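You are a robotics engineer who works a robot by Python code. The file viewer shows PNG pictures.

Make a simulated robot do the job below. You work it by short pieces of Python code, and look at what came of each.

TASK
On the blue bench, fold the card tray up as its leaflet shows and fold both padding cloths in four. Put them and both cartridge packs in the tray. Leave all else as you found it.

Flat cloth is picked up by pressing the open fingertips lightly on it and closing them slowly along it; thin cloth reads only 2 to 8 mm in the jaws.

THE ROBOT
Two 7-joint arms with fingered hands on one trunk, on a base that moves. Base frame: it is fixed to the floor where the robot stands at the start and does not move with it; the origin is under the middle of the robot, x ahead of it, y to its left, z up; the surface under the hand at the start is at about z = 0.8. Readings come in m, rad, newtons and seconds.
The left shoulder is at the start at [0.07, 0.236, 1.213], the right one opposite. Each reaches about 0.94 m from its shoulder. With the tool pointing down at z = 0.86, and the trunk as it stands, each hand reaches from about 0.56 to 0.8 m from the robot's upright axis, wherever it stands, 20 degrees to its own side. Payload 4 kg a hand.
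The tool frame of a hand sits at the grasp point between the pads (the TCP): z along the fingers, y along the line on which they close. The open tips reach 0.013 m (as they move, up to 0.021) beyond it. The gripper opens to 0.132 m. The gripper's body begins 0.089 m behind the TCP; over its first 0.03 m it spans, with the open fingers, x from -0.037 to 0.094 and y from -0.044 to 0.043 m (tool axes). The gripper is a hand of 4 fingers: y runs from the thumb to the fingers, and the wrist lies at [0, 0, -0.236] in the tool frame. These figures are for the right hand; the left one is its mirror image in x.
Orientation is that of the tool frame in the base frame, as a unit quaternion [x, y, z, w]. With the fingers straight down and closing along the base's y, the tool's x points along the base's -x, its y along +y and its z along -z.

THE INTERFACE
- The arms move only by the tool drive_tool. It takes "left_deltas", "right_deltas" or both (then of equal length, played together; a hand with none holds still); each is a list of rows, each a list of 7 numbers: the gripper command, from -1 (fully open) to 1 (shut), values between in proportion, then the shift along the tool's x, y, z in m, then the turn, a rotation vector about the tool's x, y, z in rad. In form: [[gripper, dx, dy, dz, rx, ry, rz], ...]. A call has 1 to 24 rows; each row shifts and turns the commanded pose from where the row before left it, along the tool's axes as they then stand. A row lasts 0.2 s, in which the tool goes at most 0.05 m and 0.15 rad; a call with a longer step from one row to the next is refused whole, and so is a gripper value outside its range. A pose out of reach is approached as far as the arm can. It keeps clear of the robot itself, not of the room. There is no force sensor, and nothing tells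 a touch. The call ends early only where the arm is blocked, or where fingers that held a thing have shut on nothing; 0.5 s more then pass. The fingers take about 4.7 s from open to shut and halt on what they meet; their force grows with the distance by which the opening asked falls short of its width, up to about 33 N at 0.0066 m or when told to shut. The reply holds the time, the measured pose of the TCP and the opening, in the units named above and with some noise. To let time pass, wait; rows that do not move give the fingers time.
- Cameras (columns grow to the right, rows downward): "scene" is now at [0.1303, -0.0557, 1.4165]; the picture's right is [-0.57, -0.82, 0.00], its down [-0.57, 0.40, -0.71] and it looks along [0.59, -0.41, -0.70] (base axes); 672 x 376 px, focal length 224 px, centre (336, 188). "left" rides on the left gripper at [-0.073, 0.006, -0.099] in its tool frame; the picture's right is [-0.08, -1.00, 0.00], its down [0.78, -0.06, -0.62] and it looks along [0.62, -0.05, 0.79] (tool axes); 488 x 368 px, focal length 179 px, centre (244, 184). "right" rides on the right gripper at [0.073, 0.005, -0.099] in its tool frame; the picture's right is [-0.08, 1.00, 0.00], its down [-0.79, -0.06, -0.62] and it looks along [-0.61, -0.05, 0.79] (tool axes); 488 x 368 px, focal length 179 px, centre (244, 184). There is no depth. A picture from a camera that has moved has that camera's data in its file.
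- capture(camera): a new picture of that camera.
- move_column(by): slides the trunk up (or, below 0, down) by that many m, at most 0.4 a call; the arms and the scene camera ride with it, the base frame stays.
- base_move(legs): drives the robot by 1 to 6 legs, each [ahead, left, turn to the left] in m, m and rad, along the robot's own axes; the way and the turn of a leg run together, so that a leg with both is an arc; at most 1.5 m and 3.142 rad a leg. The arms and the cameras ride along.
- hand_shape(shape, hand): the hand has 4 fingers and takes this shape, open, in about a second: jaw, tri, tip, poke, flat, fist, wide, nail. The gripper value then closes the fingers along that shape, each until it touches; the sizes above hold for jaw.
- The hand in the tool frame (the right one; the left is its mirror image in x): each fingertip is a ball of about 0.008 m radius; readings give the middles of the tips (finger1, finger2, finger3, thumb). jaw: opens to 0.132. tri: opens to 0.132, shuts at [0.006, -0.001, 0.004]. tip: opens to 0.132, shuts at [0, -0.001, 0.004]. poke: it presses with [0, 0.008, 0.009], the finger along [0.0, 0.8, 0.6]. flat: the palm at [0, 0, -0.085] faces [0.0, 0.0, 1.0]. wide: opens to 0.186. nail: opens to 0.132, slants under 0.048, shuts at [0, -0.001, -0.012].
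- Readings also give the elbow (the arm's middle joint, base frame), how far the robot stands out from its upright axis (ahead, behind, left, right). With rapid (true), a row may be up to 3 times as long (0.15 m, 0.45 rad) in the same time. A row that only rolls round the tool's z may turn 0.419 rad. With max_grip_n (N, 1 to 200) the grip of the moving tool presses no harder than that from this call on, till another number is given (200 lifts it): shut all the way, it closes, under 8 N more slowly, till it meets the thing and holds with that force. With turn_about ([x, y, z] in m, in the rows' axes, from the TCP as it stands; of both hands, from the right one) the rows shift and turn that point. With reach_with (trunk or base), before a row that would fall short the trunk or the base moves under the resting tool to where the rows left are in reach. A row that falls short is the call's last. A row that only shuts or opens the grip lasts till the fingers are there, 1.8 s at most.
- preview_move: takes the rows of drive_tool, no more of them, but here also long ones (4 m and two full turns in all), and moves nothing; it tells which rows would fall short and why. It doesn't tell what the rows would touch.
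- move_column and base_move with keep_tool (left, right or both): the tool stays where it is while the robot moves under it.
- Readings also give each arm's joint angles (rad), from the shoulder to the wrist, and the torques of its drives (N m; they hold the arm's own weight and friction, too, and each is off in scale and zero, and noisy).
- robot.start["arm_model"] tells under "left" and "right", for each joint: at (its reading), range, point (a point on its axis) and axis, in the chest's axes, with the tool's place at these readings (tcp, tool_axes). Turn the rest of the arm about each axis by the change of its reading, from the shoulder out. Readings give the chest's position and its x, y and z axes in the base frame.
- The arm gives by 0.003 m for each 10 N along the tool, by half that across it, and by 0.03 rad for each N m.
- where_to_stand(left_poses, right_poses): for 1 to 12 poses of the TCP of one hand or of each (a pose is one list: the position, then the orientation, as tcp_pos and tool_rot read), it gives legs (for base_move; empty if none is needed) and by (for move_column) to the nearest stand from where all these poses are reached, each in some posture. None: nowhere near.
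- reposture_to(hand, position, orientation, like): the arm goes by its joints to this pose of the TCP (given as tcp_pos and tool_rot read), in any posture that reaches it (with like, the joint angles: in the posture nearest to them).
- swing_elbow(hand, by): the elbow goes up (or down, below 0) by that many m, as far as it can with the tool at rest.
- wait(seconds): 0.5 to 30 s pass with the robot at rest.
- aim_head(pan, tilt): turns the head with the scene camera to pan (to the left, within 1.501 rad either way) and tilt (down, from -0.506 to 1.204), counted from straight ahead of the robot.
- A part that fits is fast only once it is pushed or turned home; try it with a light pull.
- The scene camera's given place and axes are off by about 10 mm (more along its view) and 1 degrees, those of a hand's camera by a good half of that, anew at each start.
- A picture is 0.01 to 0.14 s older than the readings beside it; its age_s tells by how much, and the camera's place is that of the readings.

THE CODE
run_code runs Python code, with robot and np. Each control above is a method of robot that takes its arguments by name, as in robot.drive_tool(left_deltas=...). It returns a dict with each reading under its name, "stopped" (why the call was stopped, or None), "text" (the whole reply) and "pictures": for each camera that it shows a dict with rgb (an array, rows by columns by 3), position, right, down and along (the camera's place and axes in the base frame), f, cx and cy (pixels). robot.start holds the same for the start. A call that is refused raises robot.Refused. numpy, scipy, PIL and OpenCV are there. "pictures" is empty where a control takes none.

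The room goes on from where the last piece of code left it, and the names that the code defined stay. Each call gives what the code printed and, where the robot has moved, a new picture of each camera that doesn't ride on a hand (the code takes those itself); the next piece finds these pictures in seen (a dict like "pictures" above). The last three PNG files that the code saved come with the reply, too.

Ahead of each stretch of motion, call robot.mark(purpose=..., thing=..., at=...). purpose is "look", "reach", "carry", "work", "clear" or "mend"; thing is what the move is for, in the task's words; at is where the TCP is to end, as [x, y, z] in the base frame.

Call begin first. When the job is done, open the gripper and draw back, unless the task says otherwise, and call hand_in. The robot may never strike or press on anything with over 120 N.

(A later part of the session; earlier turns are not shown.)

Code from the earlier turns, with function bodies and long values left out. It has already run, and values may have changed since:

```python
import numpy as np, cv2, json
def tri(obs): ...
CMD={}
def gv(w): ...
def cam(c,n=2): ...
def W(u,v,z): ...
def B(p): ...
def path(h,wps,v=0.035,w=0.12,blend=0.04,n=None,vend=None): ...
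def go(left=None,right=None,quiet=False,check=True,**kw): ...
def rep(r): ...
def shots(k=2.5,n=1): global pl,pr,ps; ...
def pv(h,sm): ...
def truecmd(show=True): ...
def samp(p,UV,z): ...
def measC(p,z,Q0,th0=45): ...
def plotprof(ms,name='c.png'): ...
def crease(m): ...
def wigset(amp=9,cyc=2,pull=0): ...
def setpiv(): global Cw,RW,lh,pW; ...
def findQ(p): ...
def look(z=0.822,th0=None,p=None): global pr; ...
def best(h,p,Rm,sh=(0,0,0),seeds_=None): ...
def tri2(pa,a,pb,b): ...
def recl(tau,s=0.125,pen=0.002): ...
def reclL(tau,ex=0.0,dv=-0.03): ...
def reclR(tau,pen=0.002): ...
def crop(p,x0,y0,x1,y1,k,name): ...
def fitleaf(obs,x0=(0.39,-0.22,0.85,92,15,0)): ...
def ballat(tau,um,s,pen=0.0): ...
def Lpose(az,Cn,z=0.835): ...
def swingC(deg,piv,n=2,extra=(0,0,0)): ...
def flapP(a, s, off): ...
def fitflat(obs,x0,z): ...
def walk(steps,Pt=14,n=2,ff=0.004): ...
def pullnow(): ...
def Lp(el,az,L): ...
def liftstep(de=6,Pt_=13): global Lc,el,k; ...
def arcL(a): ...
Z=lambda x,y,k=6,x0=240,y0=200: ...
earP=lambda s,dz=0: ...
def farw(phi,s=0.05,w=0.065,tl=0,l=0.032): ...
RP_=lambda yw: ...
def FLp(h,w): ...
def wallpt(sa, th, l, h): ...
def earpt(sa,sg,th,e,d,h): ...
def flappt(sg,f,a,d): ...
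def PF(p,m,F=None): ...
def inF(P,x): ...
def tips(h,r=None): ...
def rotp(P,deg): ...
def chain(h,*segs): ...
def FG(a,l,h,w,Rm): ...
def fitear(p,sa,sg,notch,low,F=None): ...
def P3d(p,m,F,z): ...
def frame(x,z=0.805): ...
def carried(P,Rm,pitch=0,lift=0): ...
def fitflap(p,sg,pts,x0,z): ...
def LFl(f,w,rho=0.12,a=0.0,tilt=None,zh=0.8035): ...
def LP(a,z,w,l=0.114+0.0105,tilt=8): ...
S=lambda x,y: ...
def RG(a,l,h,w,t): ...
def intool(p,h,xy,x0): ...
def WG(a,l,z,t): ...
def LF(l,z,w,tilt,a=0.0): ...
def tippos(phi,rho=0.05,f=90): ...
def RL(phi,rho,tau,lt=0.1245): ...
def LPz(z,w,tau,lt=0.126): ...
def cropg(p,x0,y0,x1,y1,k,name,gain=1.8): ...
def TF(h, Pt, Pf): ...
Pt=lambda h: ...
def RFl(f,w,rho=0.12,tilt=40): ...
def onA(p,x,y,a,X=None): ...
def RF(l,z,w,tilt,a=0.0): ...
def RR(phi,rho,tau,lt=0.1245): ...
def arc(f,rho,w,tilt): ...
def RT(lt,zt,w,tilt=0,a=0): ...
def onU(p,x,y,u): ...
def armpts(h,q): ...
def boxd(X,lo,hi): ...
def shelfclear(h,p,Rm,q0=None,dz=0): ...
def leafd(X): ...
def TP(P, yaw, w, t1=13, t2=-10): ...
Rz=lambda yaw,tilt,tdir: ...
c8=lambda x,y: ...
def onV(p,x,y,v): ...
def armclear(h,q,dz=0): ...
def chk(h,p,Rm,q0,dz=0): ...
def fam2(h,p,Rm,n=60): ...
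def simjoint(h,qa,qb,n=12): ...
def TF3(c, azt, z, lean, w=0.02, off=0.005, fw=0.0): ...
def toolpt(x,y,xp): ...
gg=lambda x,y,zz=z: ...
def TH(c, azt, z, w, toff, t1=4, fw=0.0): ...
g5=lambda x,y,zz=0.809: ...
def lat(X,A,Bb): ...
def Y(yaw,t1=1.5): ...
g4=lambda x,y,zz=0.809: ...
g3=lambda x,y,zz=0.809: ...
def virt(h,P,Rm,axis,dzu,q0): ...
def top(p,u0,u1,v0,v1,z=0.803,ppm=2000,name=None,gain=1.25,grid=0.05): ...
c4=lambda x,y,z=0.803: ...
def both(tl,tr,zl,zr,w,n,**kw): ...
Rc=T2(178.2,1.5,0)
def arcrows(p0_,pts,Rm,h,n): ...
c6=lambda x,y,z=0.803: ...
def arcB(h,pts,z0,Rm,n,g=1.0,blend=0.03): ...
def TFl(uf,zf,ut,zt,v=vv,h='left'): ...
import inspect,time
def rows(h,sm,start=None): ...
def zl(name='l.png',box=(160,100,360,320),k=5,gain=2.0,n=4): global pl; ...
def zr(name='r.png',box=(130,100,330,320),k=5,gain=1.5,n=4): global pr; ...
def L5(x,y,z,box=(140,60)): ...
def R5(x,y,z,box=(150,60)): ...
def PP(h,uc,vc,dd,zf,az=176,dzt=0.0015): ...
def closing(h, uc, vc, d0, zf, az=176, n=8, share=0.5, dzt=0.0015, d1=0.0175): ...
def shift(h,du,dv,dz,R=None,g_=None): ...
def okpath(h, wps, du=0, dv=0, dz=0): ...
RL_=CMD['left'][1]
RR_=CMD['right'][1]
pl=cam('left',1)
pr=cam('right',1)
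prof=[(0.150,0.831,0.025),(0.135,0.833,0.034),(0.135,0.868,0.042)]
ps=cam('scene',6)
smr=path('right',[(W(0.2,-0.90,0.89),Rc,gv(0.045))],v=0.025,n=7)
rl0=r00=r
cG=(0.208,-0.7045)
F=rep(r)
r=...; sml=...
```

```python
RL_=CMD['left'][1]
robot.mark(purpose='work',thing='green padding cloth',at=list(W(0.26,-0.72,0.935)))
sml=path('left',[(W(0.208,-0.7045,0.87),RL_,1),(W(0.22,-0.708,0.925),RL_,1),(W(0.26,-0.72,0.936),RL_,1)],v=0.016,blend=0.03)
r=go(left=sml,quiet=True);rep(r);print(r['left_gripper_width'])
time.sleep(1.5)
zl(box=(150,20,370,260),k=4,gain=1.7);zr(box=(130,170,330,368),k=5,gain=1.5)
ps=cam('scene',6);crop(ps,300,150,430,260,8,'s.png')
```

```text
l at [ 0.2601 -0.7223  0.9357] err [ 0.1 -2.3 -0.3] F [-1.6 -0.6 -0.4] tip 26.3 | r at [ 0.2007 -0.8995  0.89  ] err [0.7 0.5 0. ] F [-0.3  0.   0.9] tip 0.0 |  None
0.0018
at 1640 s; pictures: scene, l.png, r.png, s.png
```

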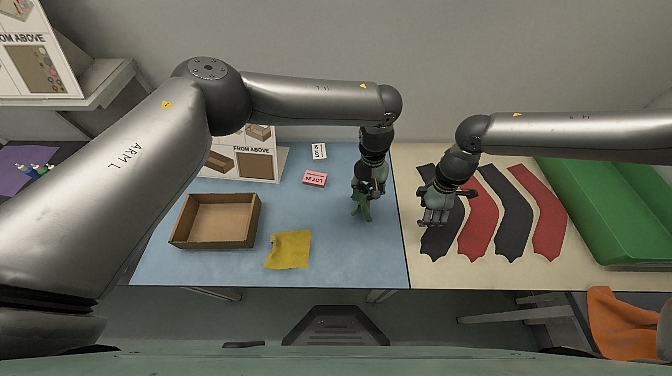

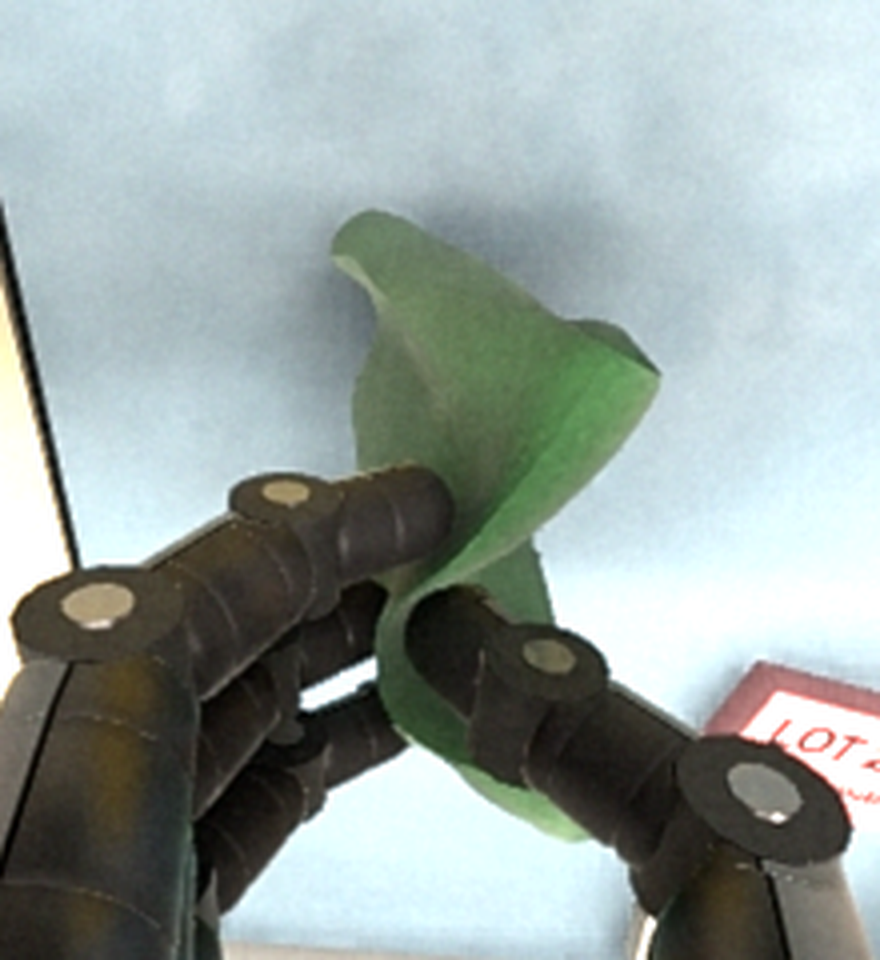

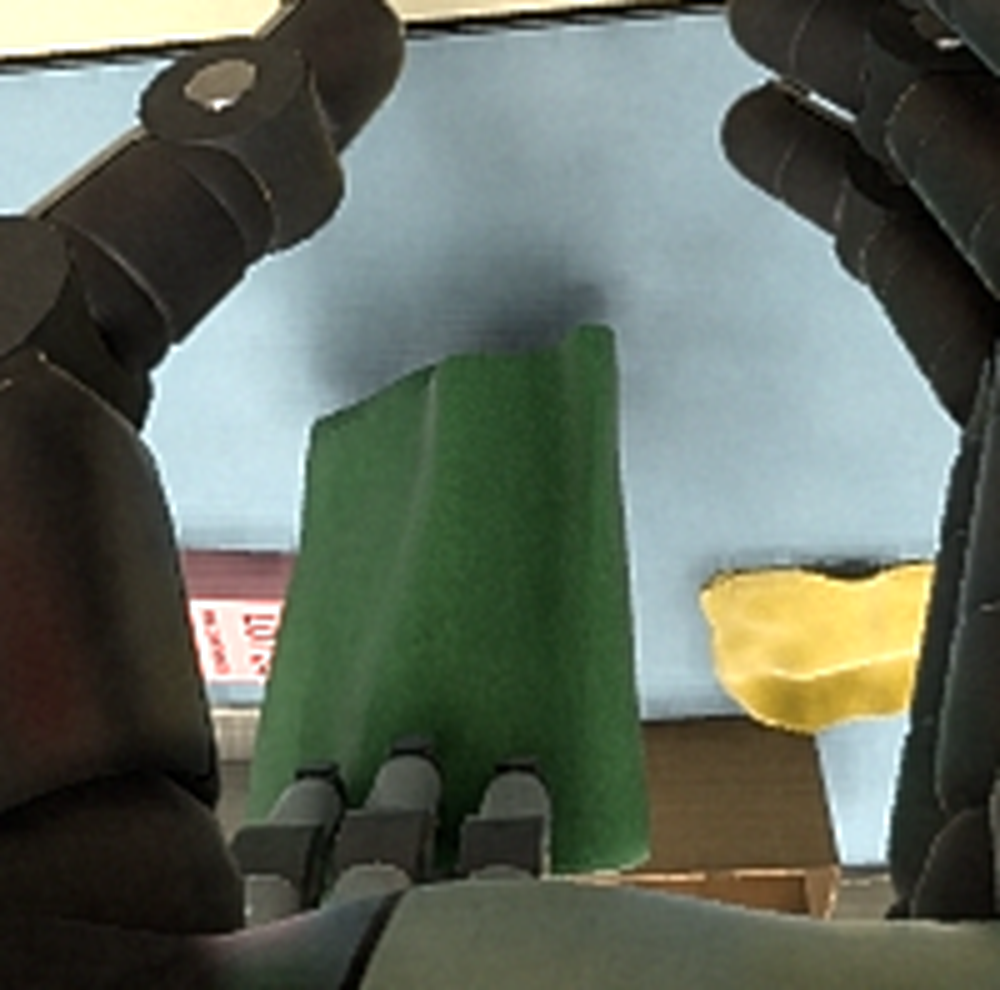

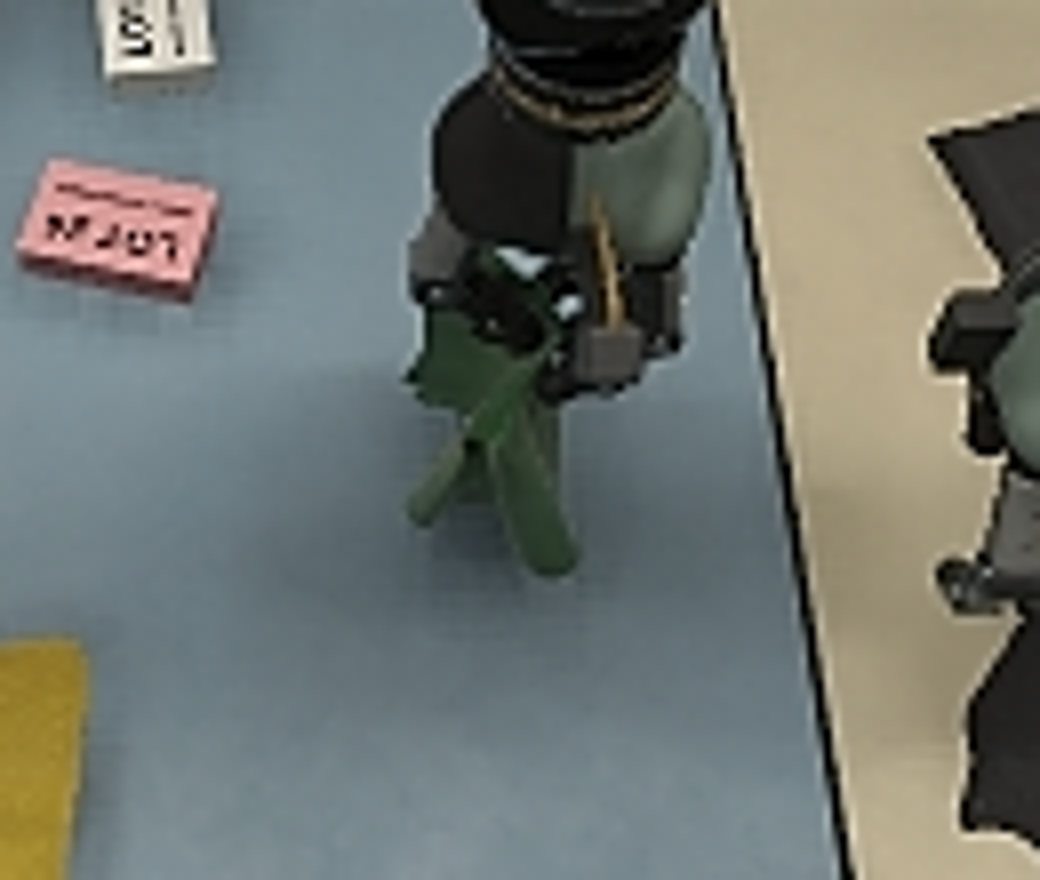

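```python
X,e=tri([(pr,130+597/5,170+325/5),(ps,300+550/8,150+574/8)]);print('rear near corner',B(X),e)
X2,e=tri([(pl,150+365/4,20+215/4),(ps,300+550/8,150+570/8)]);print('rear near corner (L)',B(X2),e)
X3,e=tri([(pl,150+600/4,20+322/4),(ps,300+422/8,150+526/8)]);print('lead near corner (L)',B(X3),e)
```

```text
rear near corner [ 0.2103 -0.7333  0.816 ] [array([ 1.1, -0.6]), array([-0.1, -0.6])]
rear near corner (L) [ 0.2116 -0.7377  0.811 ] [array([3., 1.]), array([1. , 0.2])]
lead near corner (L) [ 0.2284 -0.6775  0.8243] [array([-1.1, -2.1]), array([-0.4, -0.6])]
at 1640 s; pictures: none, as the robot has not moved
```

```python
robot.mark(purpose='work',thing='green padding cloth',at=list(W(0.265,-0.442,0.828)))
sml=path('left',[(W(0.262,-0.71,0.926),RL_,1),(W(0.266,-0.565,0.901),RL_,1),(W(0.266,-0.52,0.886),RL_,1),(W(0.266,-0.48,0.864),RL_,1),(W(0.266,-0.455,0.841),RL_,1),(W(0.266,-0.444,0.829),RL_,1)],v=0.014,blend=0.02)
r=go(left=sml,quiet=True);rep(r);print(r['left_gripper_width'])
time.sleep(0.7)
zl(box=(60,20,370,260),k=4,gain=1.5);zr(box=(170,230,290,350),k=8,gain=1.5,n=8)
ps=cam('scene',6);crop(ps,240,160,370,280,8,'s.png')
```

```text
l at [ 0.2669 -0.4466  0.828 ] err [ 0.9 -2.6 -1. ] F [-0.8 -1.6  0.8] tip 26.3 | r at [ 0.2008 -0.899   0.8901] err [0.8 1.  0.1] F [-0.5  0.   0.4] tip 0.0 |  None
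0.0016
at 1646 s; pictures: scene, l.png, r.png, s.png
```

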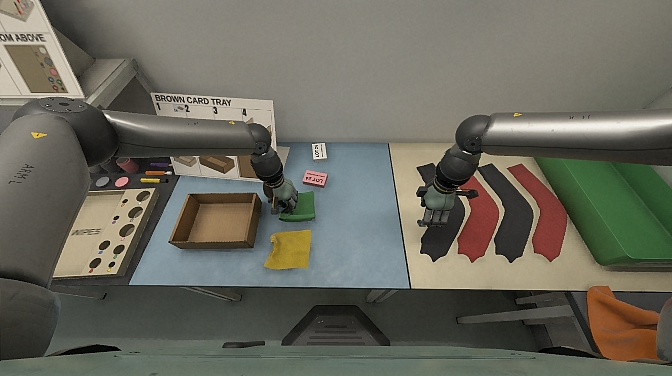

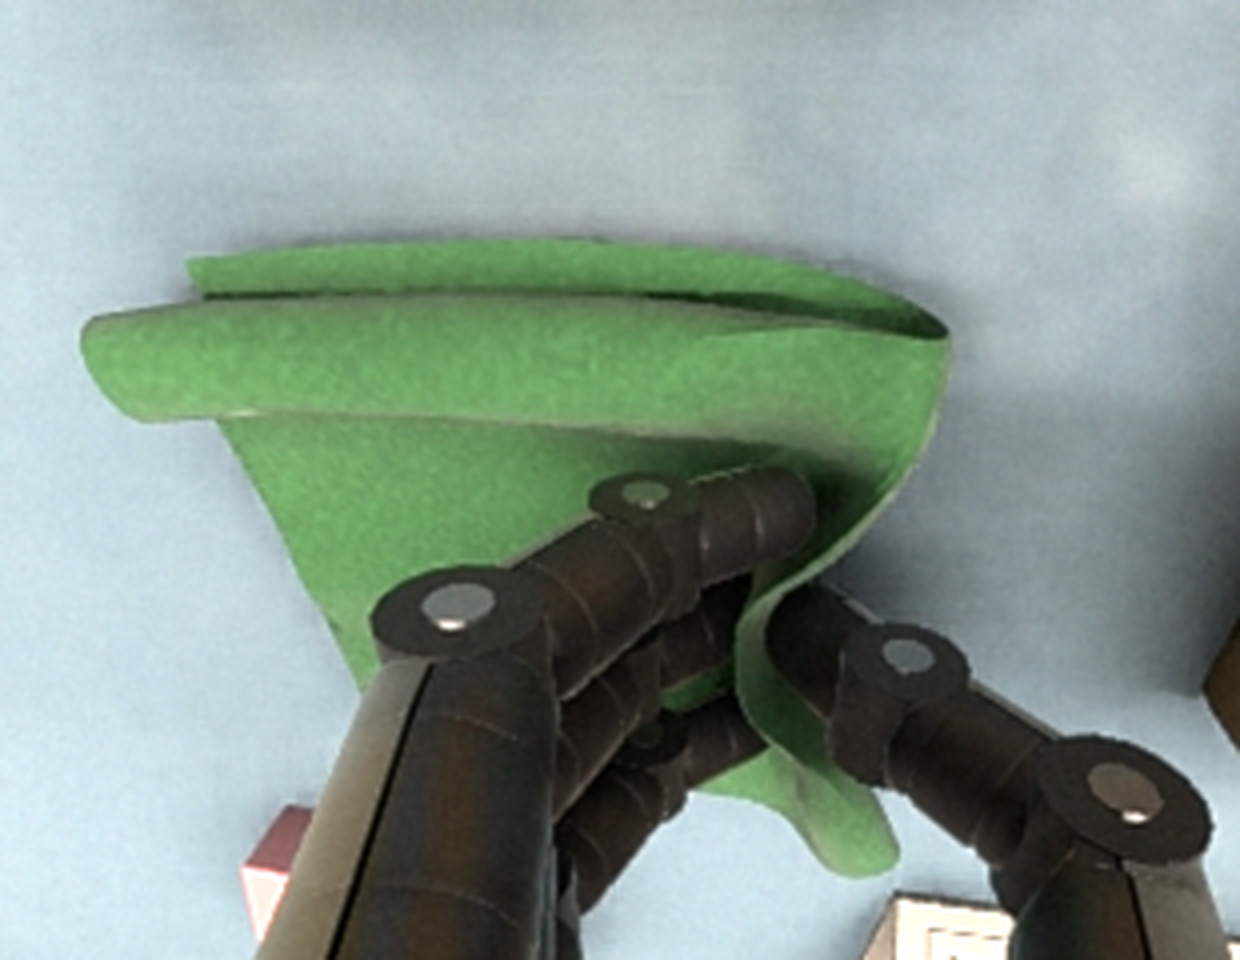

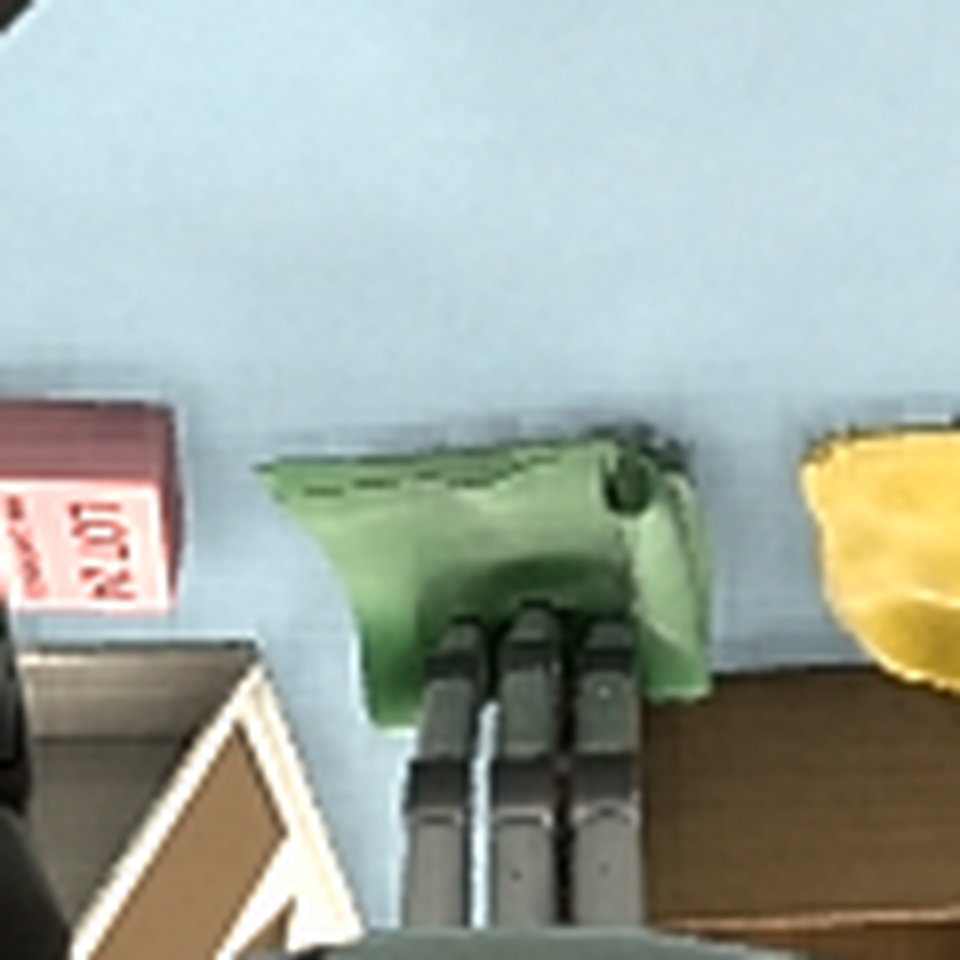

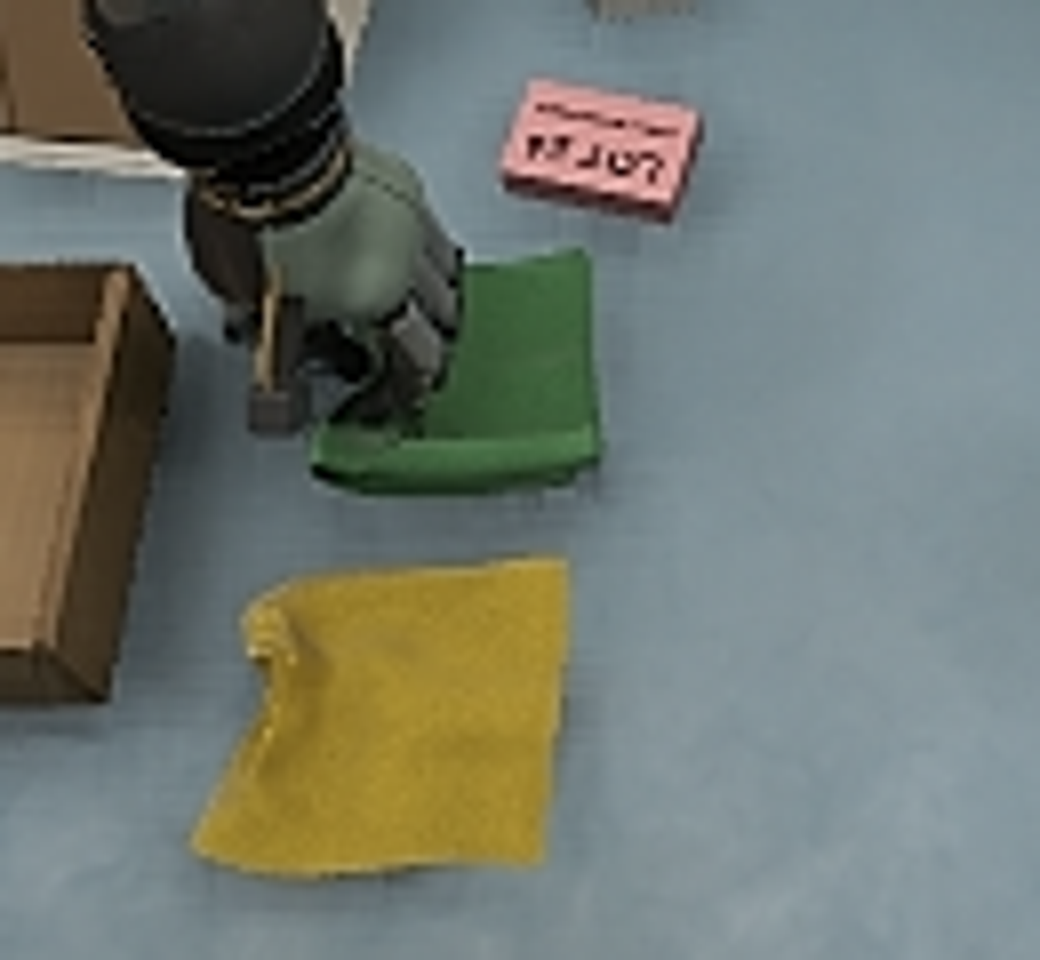

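```python
robot.mark(purpose='clear',thing='green padding cloth',at=list(W(0.26,-0.445,0.875)))
sml=path('left',[shift('left',0,0.002,0.0,g_=gv(0.022)),shift('left',0,0.003,0.012,g_=gv(0.028)),shift('left',-0.005,0.002,0.048,g_=gv(0.034))],v=0.015,blend=0.01)
r=go(left=sml,quiet=True,max_grip_n=12);rep(r)
time.sleep(1.0)
zl('g.png',box=(90,40,390,280),k=4,gain=1.5)
robot.mark(purpose='reach',thing='yellow padding cloth',at=list(W(0.125,-0.445,0.87)))
sml=path('left',[(W(0.125,-0.445,0.872),RL_,gv(0.036))],v=0.025)
r=go(left=sml,quiet=True);rl0=r;rep(r)
zl(box=(90,40,390,280),k=4,gain=1.5,n=8)
ps=cam('scene',6);crop(ps,240,160,370,280,8,'s.png')
```

```text
l at [ 0.2621 -0.4444  0.876 ] err [ 1.1 -2.4 -1. ] F [-1.  -1.5  0.1] tip 5.5 | r at [ 0.2008 -0.899   0.8901] err [0.8 1.  0.1] F [-0.2  0.1 -0. ] tip 0.0 |  None
l at [ 0.1253 -0.4462  0.8705] err [ 0.3 -1.2 -1.5] F [0. 0. 0.] tip 0.0 | r at [ 0.2008 -0.8989  0.8901] err [0.8 1.1 0.1] F [-0.2  0.2 -0.4] tip 0.0 |  None
at 1652 s; pictures: scene, g.png, l.png, s.png
```

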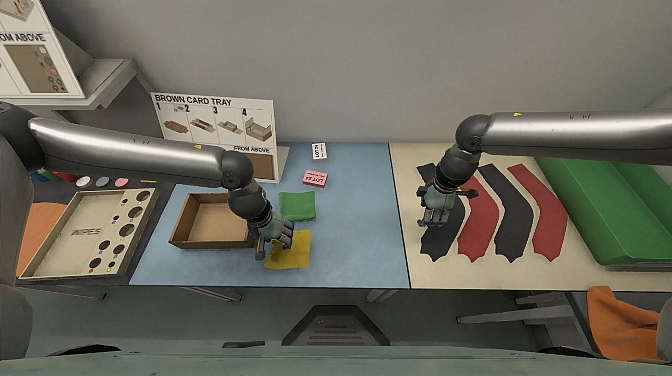

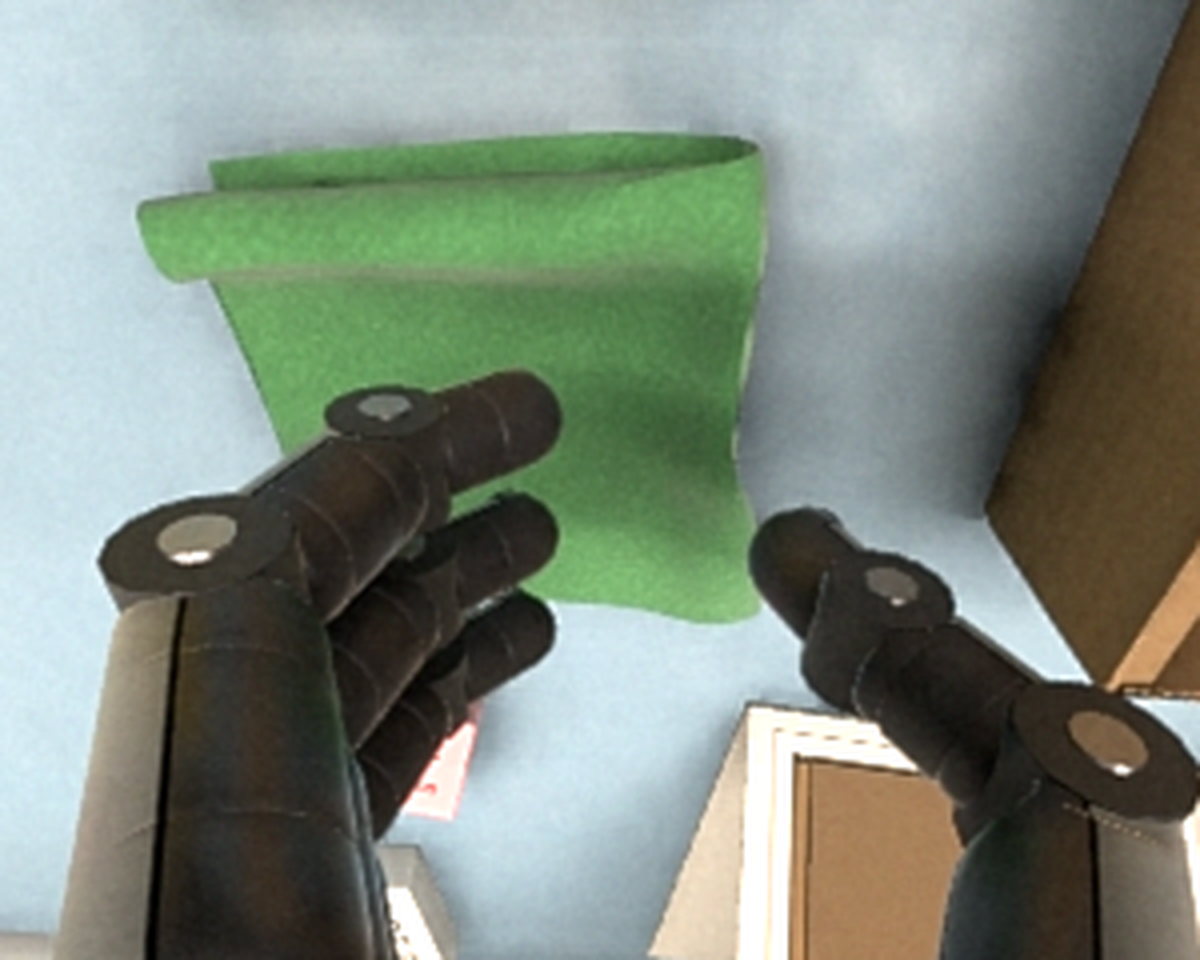

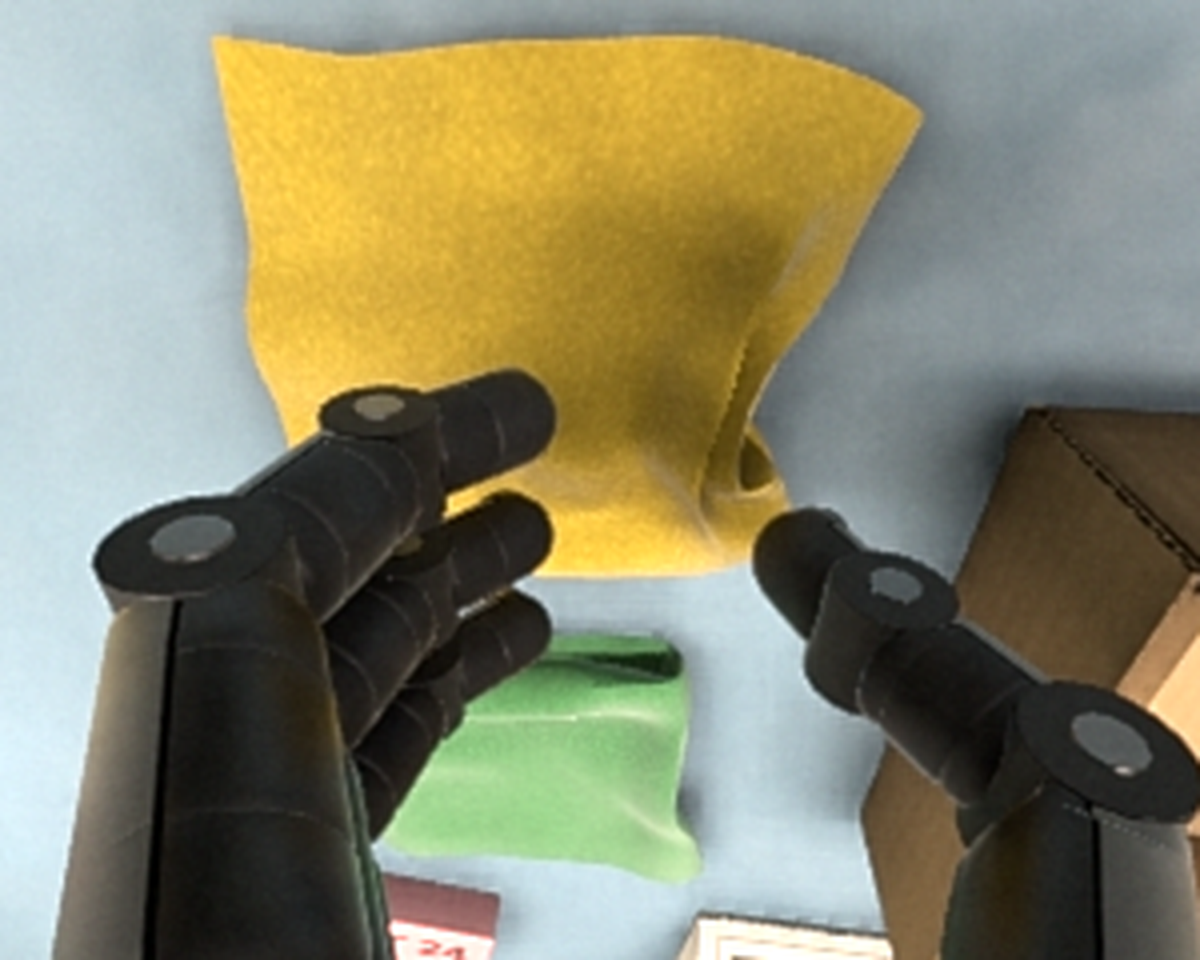

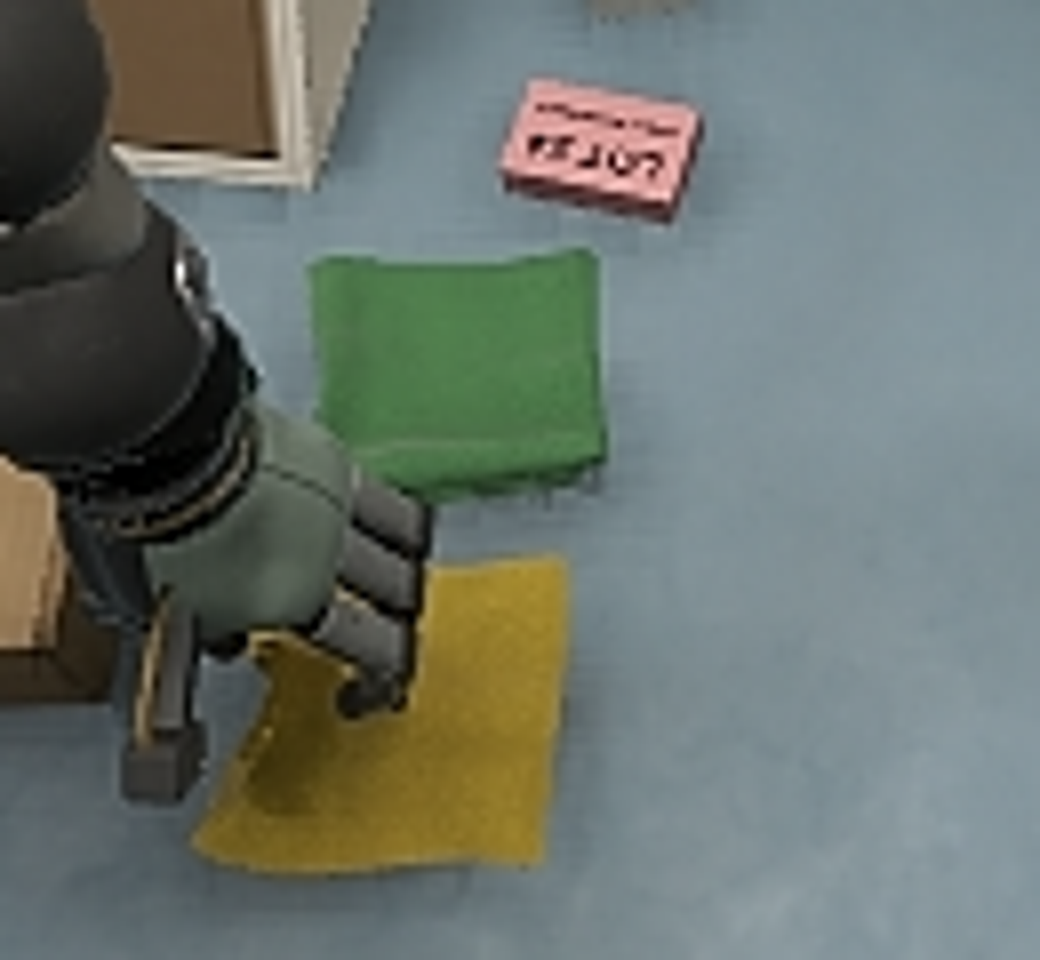

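```python
zl(box=(230,60,330,190),k=8,gain=1.6,n=12)
top(pl,0.03,0.21,-0.58,-0.36,0.812,5000,'t.png',gain=1.5,grid=0.02)
zr(box=(255,270,335,330),k=14,gain=1.4,n=20)
```

```text
at 1652 s; pictures: l.png, t.png, r.png
```

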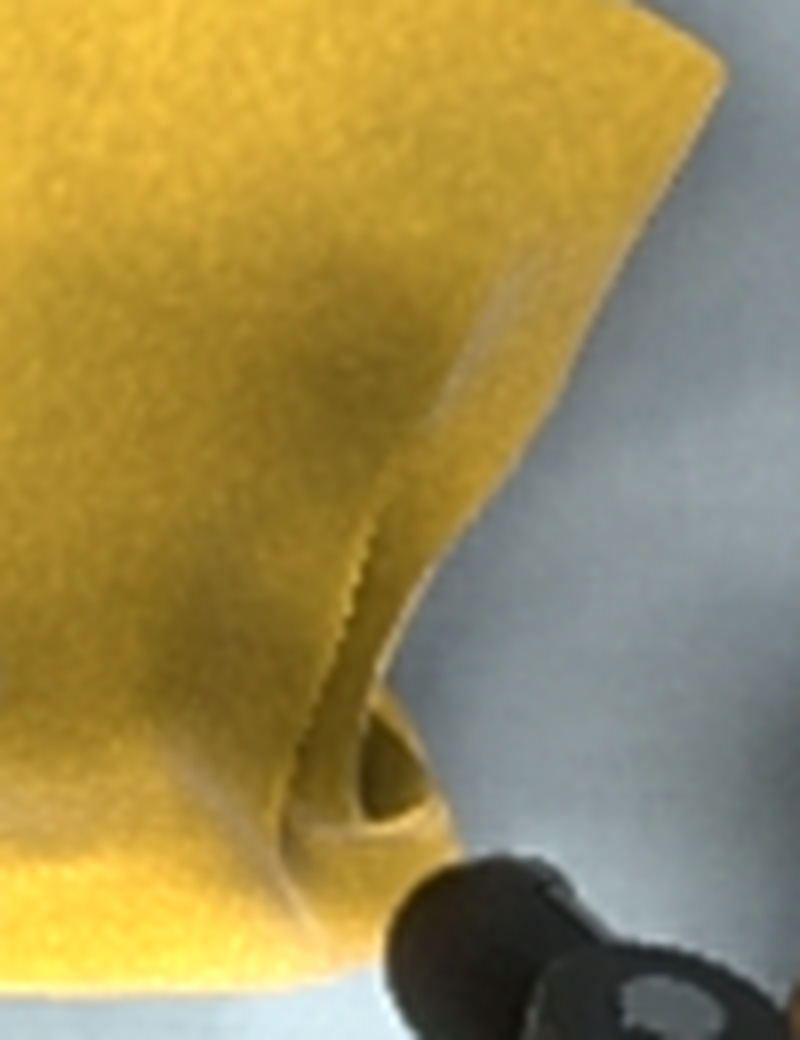

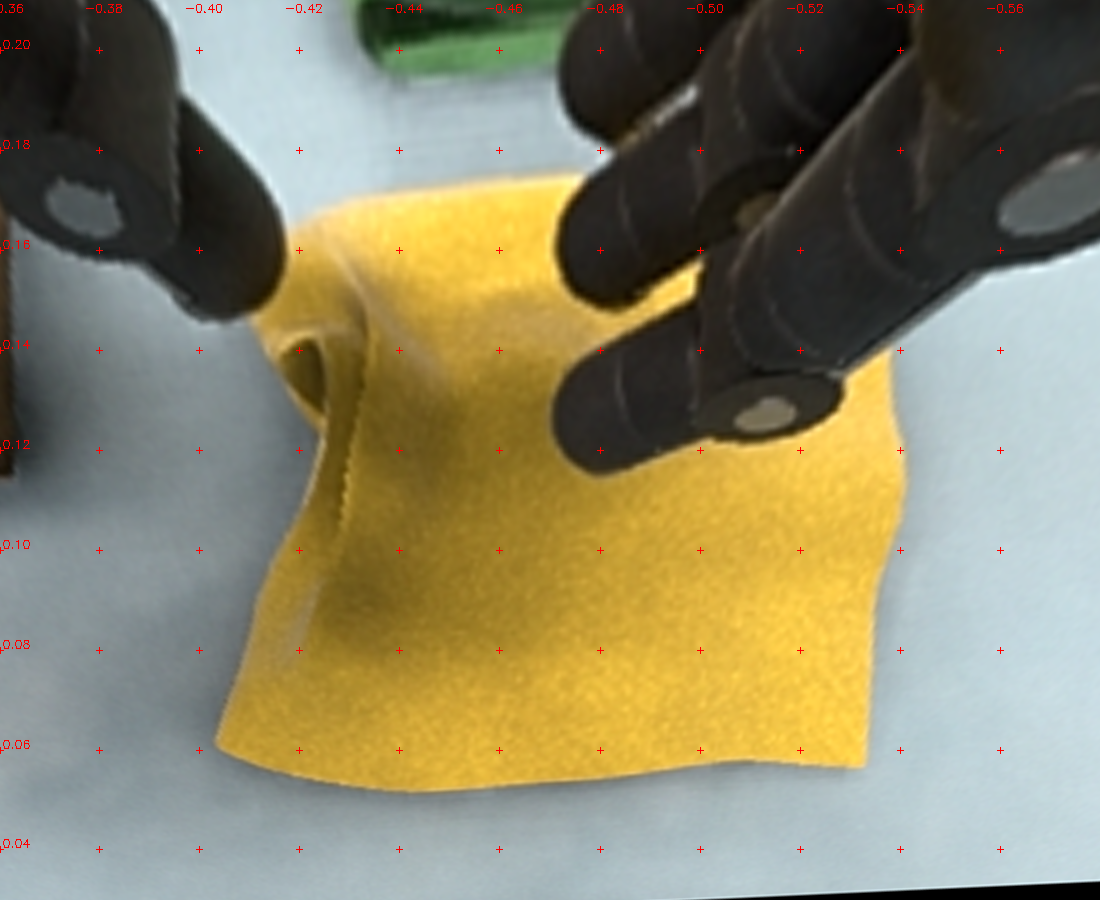

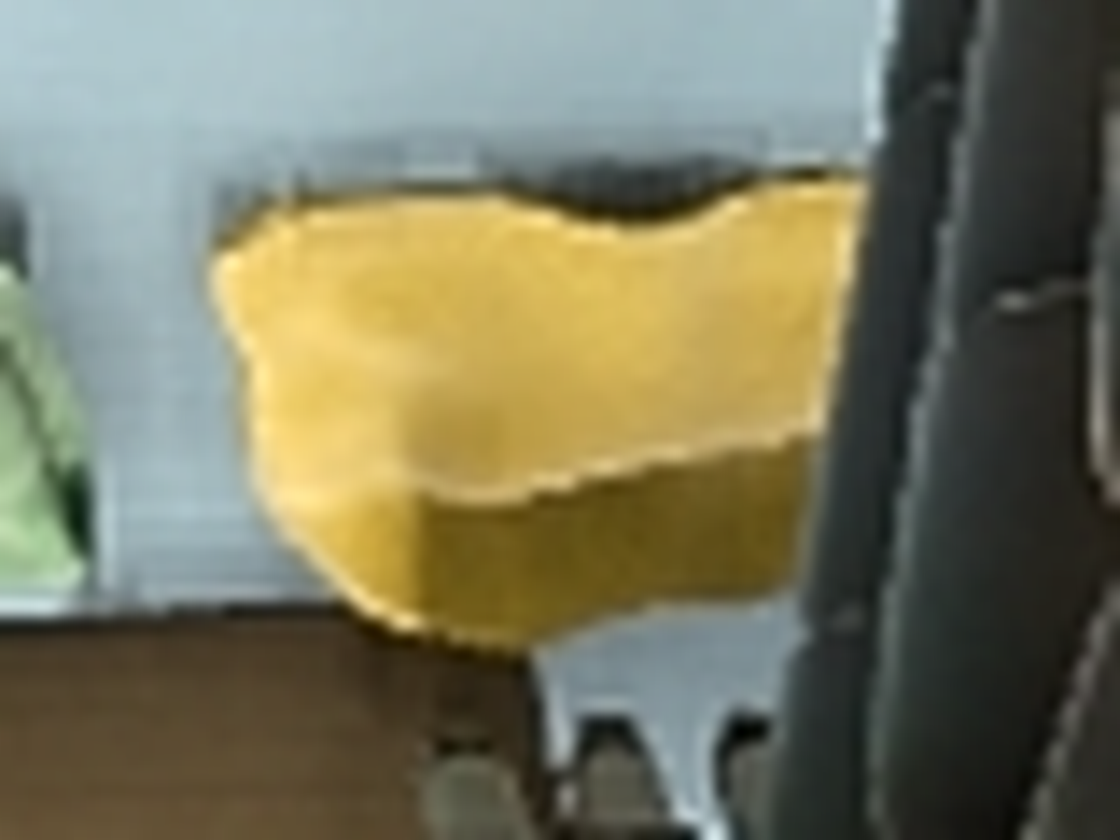

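```python
robot.mark(purpose='reach',thing='yellow padding cloth',at=list(W(0.108,-0.431,0.817)))
cY=(0.108,-0.431)
sml=path('left',[PP('left',*cY,0.046,0.845,270,0.0025),PP('left',*cY,0.046,0.826,270,0.0025)],v=0.015,blend=0.015)+[PP('left',*cY,0.046,z,270,0.0025) for z in (0.819,0.815,0.8135)]
r=go(left=sml,quiet=True);F=rep(r)
print([np.round(B(t),4) for t in tips('left')])
zl(box=(130,60,390,280),k=4,gain=1.6)
```

```text
l at [ 0.109  -0.4337  0.8186] err [ 1.  -2.2  1.8] F [-1.1  0.6 11.5] tip 4.8 | r at [ 0.2006 -0.8991  0.89  ] err [0.6 0.9 0. ] F [ 0.2 -0.3  0.9] tip 0.0 |  None
[array([ 0.0858, -0.4557,  0.815 ]), array([ 0.1083, -0.4565,  0.8146]), array([ 0.1318, -0.4563,  0.815 ]), array([ 0.1085, -0.4103,  0.8128])]
at 1654 s; pictures: scene, l.png
```

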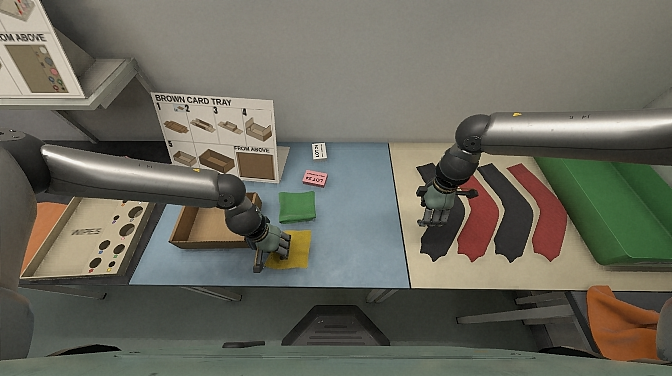

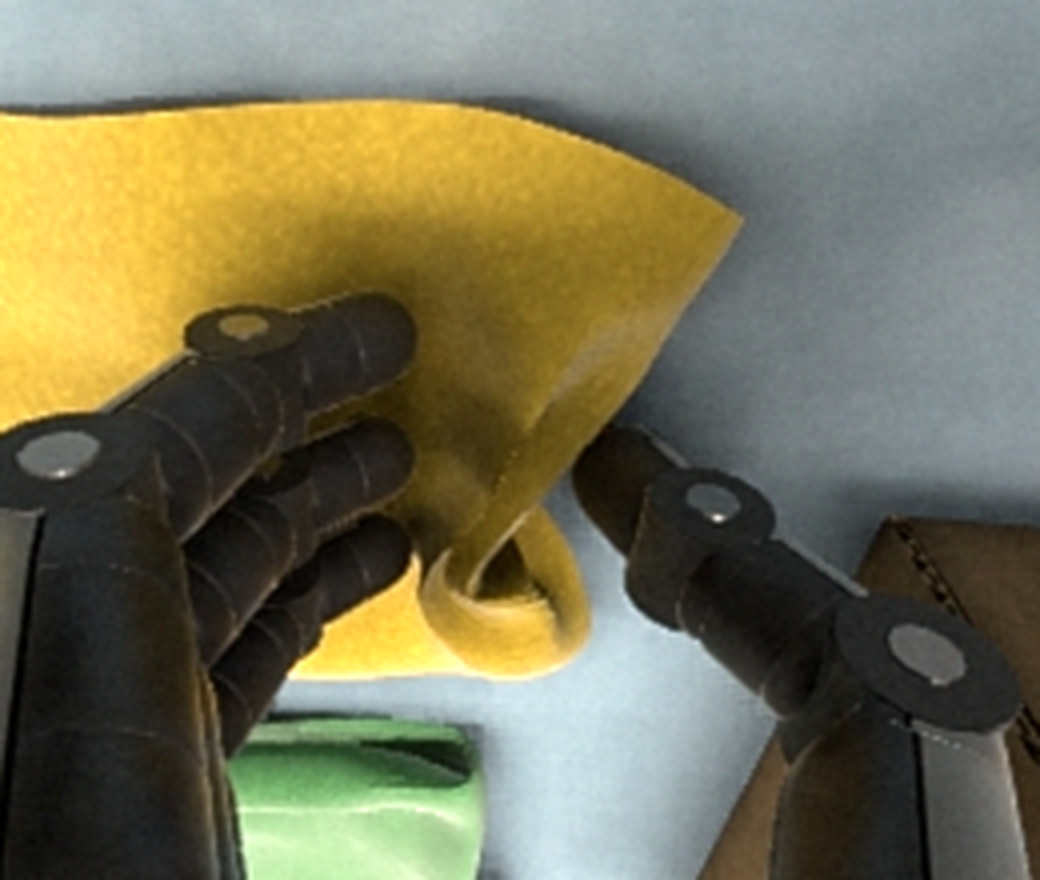

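```python
robot.mark(purpose='carry',thing='yellow padding cloth',at=list(W(0.13,-0.50,0.94)))
sml=closing('left',*cY,0.046,0.8143,az=270,n=7,share=0.35,dzt=0.0025)
r=go(left=sml+sml[-1:],quiet=True,max_grip_n=10);rep(r);print(r['left_gripper_width'])
RL_=CMD['left'][1]
r=go(left=[shift('left',0,-0.001*i,z) for i,z in enumerate((0.004,0.012,0.024))],quiet=True);print(r['left_gripper_width'])
if r['left_gripper_width']>0.0012:
    sml=path('left',[(W(0.115,-0.46,0.89),RL_,1),(W(0.135,-0.51,0.945),RL_,1)],v=0.016,blend=0.03)
    r=go(left=sml,quiet=True);rep(r);print(r['left_gripper_width'])
time.sleep(1.5)
zl(box=(150,20,370,260),k=4,gain=1.7);zr(box=(230,250,340,368),k=8,gain=1.5,n=8)
ps=cam('scene',6);crop(ps,250,190,370,290,9,'s.png')
```

```text
l at [ 0.1093 -0.4381  0.8183] err [ 1.3 -2.4  0.7] F [-0.3 -0.7  6.5] tip 19.3 | r at [ 0.2007 -0.8993  0.89  ] err [0.7 0.7 0. ] F [-0.3  0.   0.3] tip 0.0 |  None
0.0112
0.0052
l at [ 0.1355 -0.5113  0.9438] err [ 0.5 -1.3 -1.2] F [-0.9  0.5 -0.9] tip 20.9 | r at [ 0.2015 -0.8991  0.89  ] err [1.5 0.9 0. ] F [-0.6  0.2  0.7] tip 0.0 |  None
0.0023
at 1662 s; pictures: scene, l.png, r.png, s.png
```

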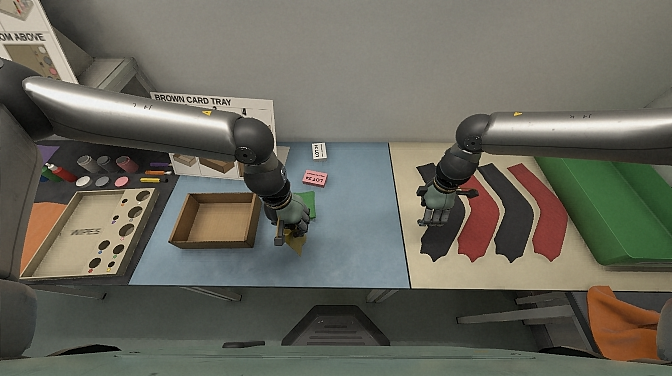

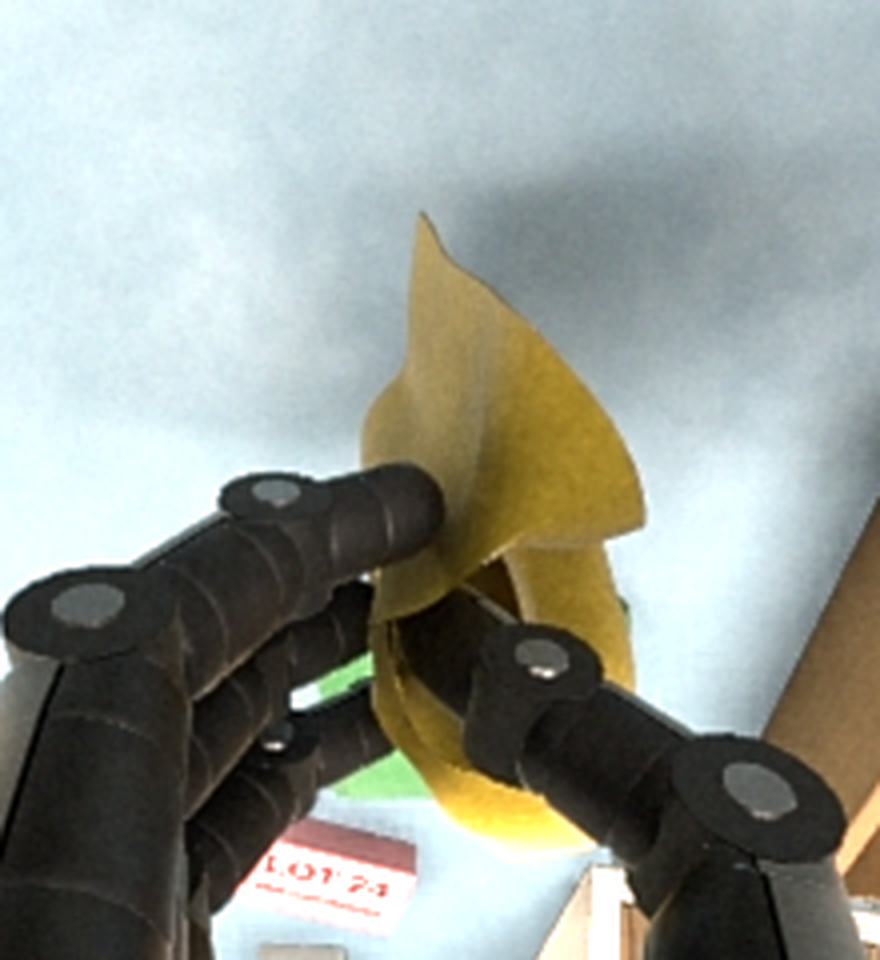

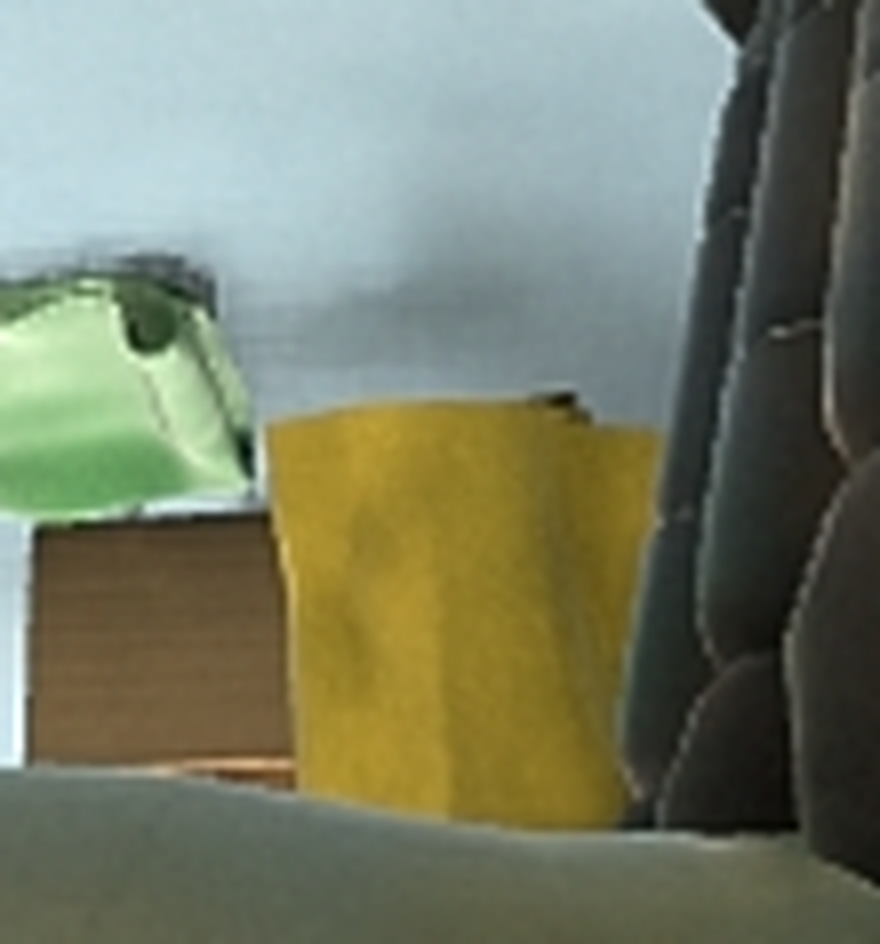

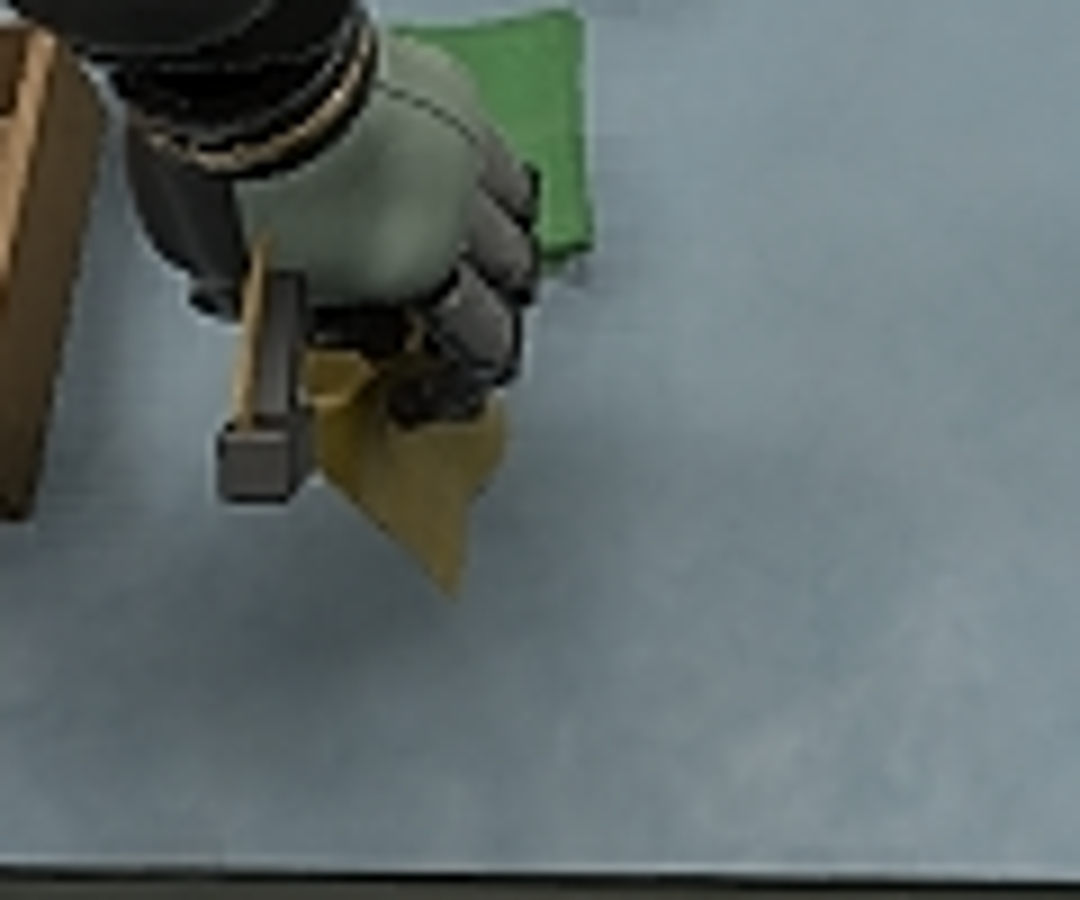

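```python
robot.mark(purpose='mend',thing='yellow padding cloth',at=list(W(0.14,-0.755,0.83)))
sml=path('left',[(W(0.137,-0.52,0.931),RL_,1),(W(0.14,-0.645,0.903),RL_,1),(W(0.14,-0.69,0.886),RL_,1),(W(0.14,-0.728,0.86),RL_,1),(W(0.14,-0.752,0.83),RL_,1)],v=0.014,blend=0.02)
r=go(left=sml,quiet=True);rep(r);print(r['left_gripper_width'])
time.sleep(0.7)
zl(box=(170,20,470,270),k=4,gain=1.6)
ps=cam('scene',6);crop(ps,310,190,430,290,9,'s.png')
```

```text
l at [ 0.139  -0.7535  0.8298] err [-1.  -1.5 -0.2] F [ 0.1  1.7 -2.1] tip 20.9 | r at [ 0.2013 -0.8995  0.8901] err [1.3 0.5 0.1] F [-0.2 -0.3  0.7] tip 0.0 |  None
0.0023
at 1667 s; pictures: scene, l.png, s.png
```

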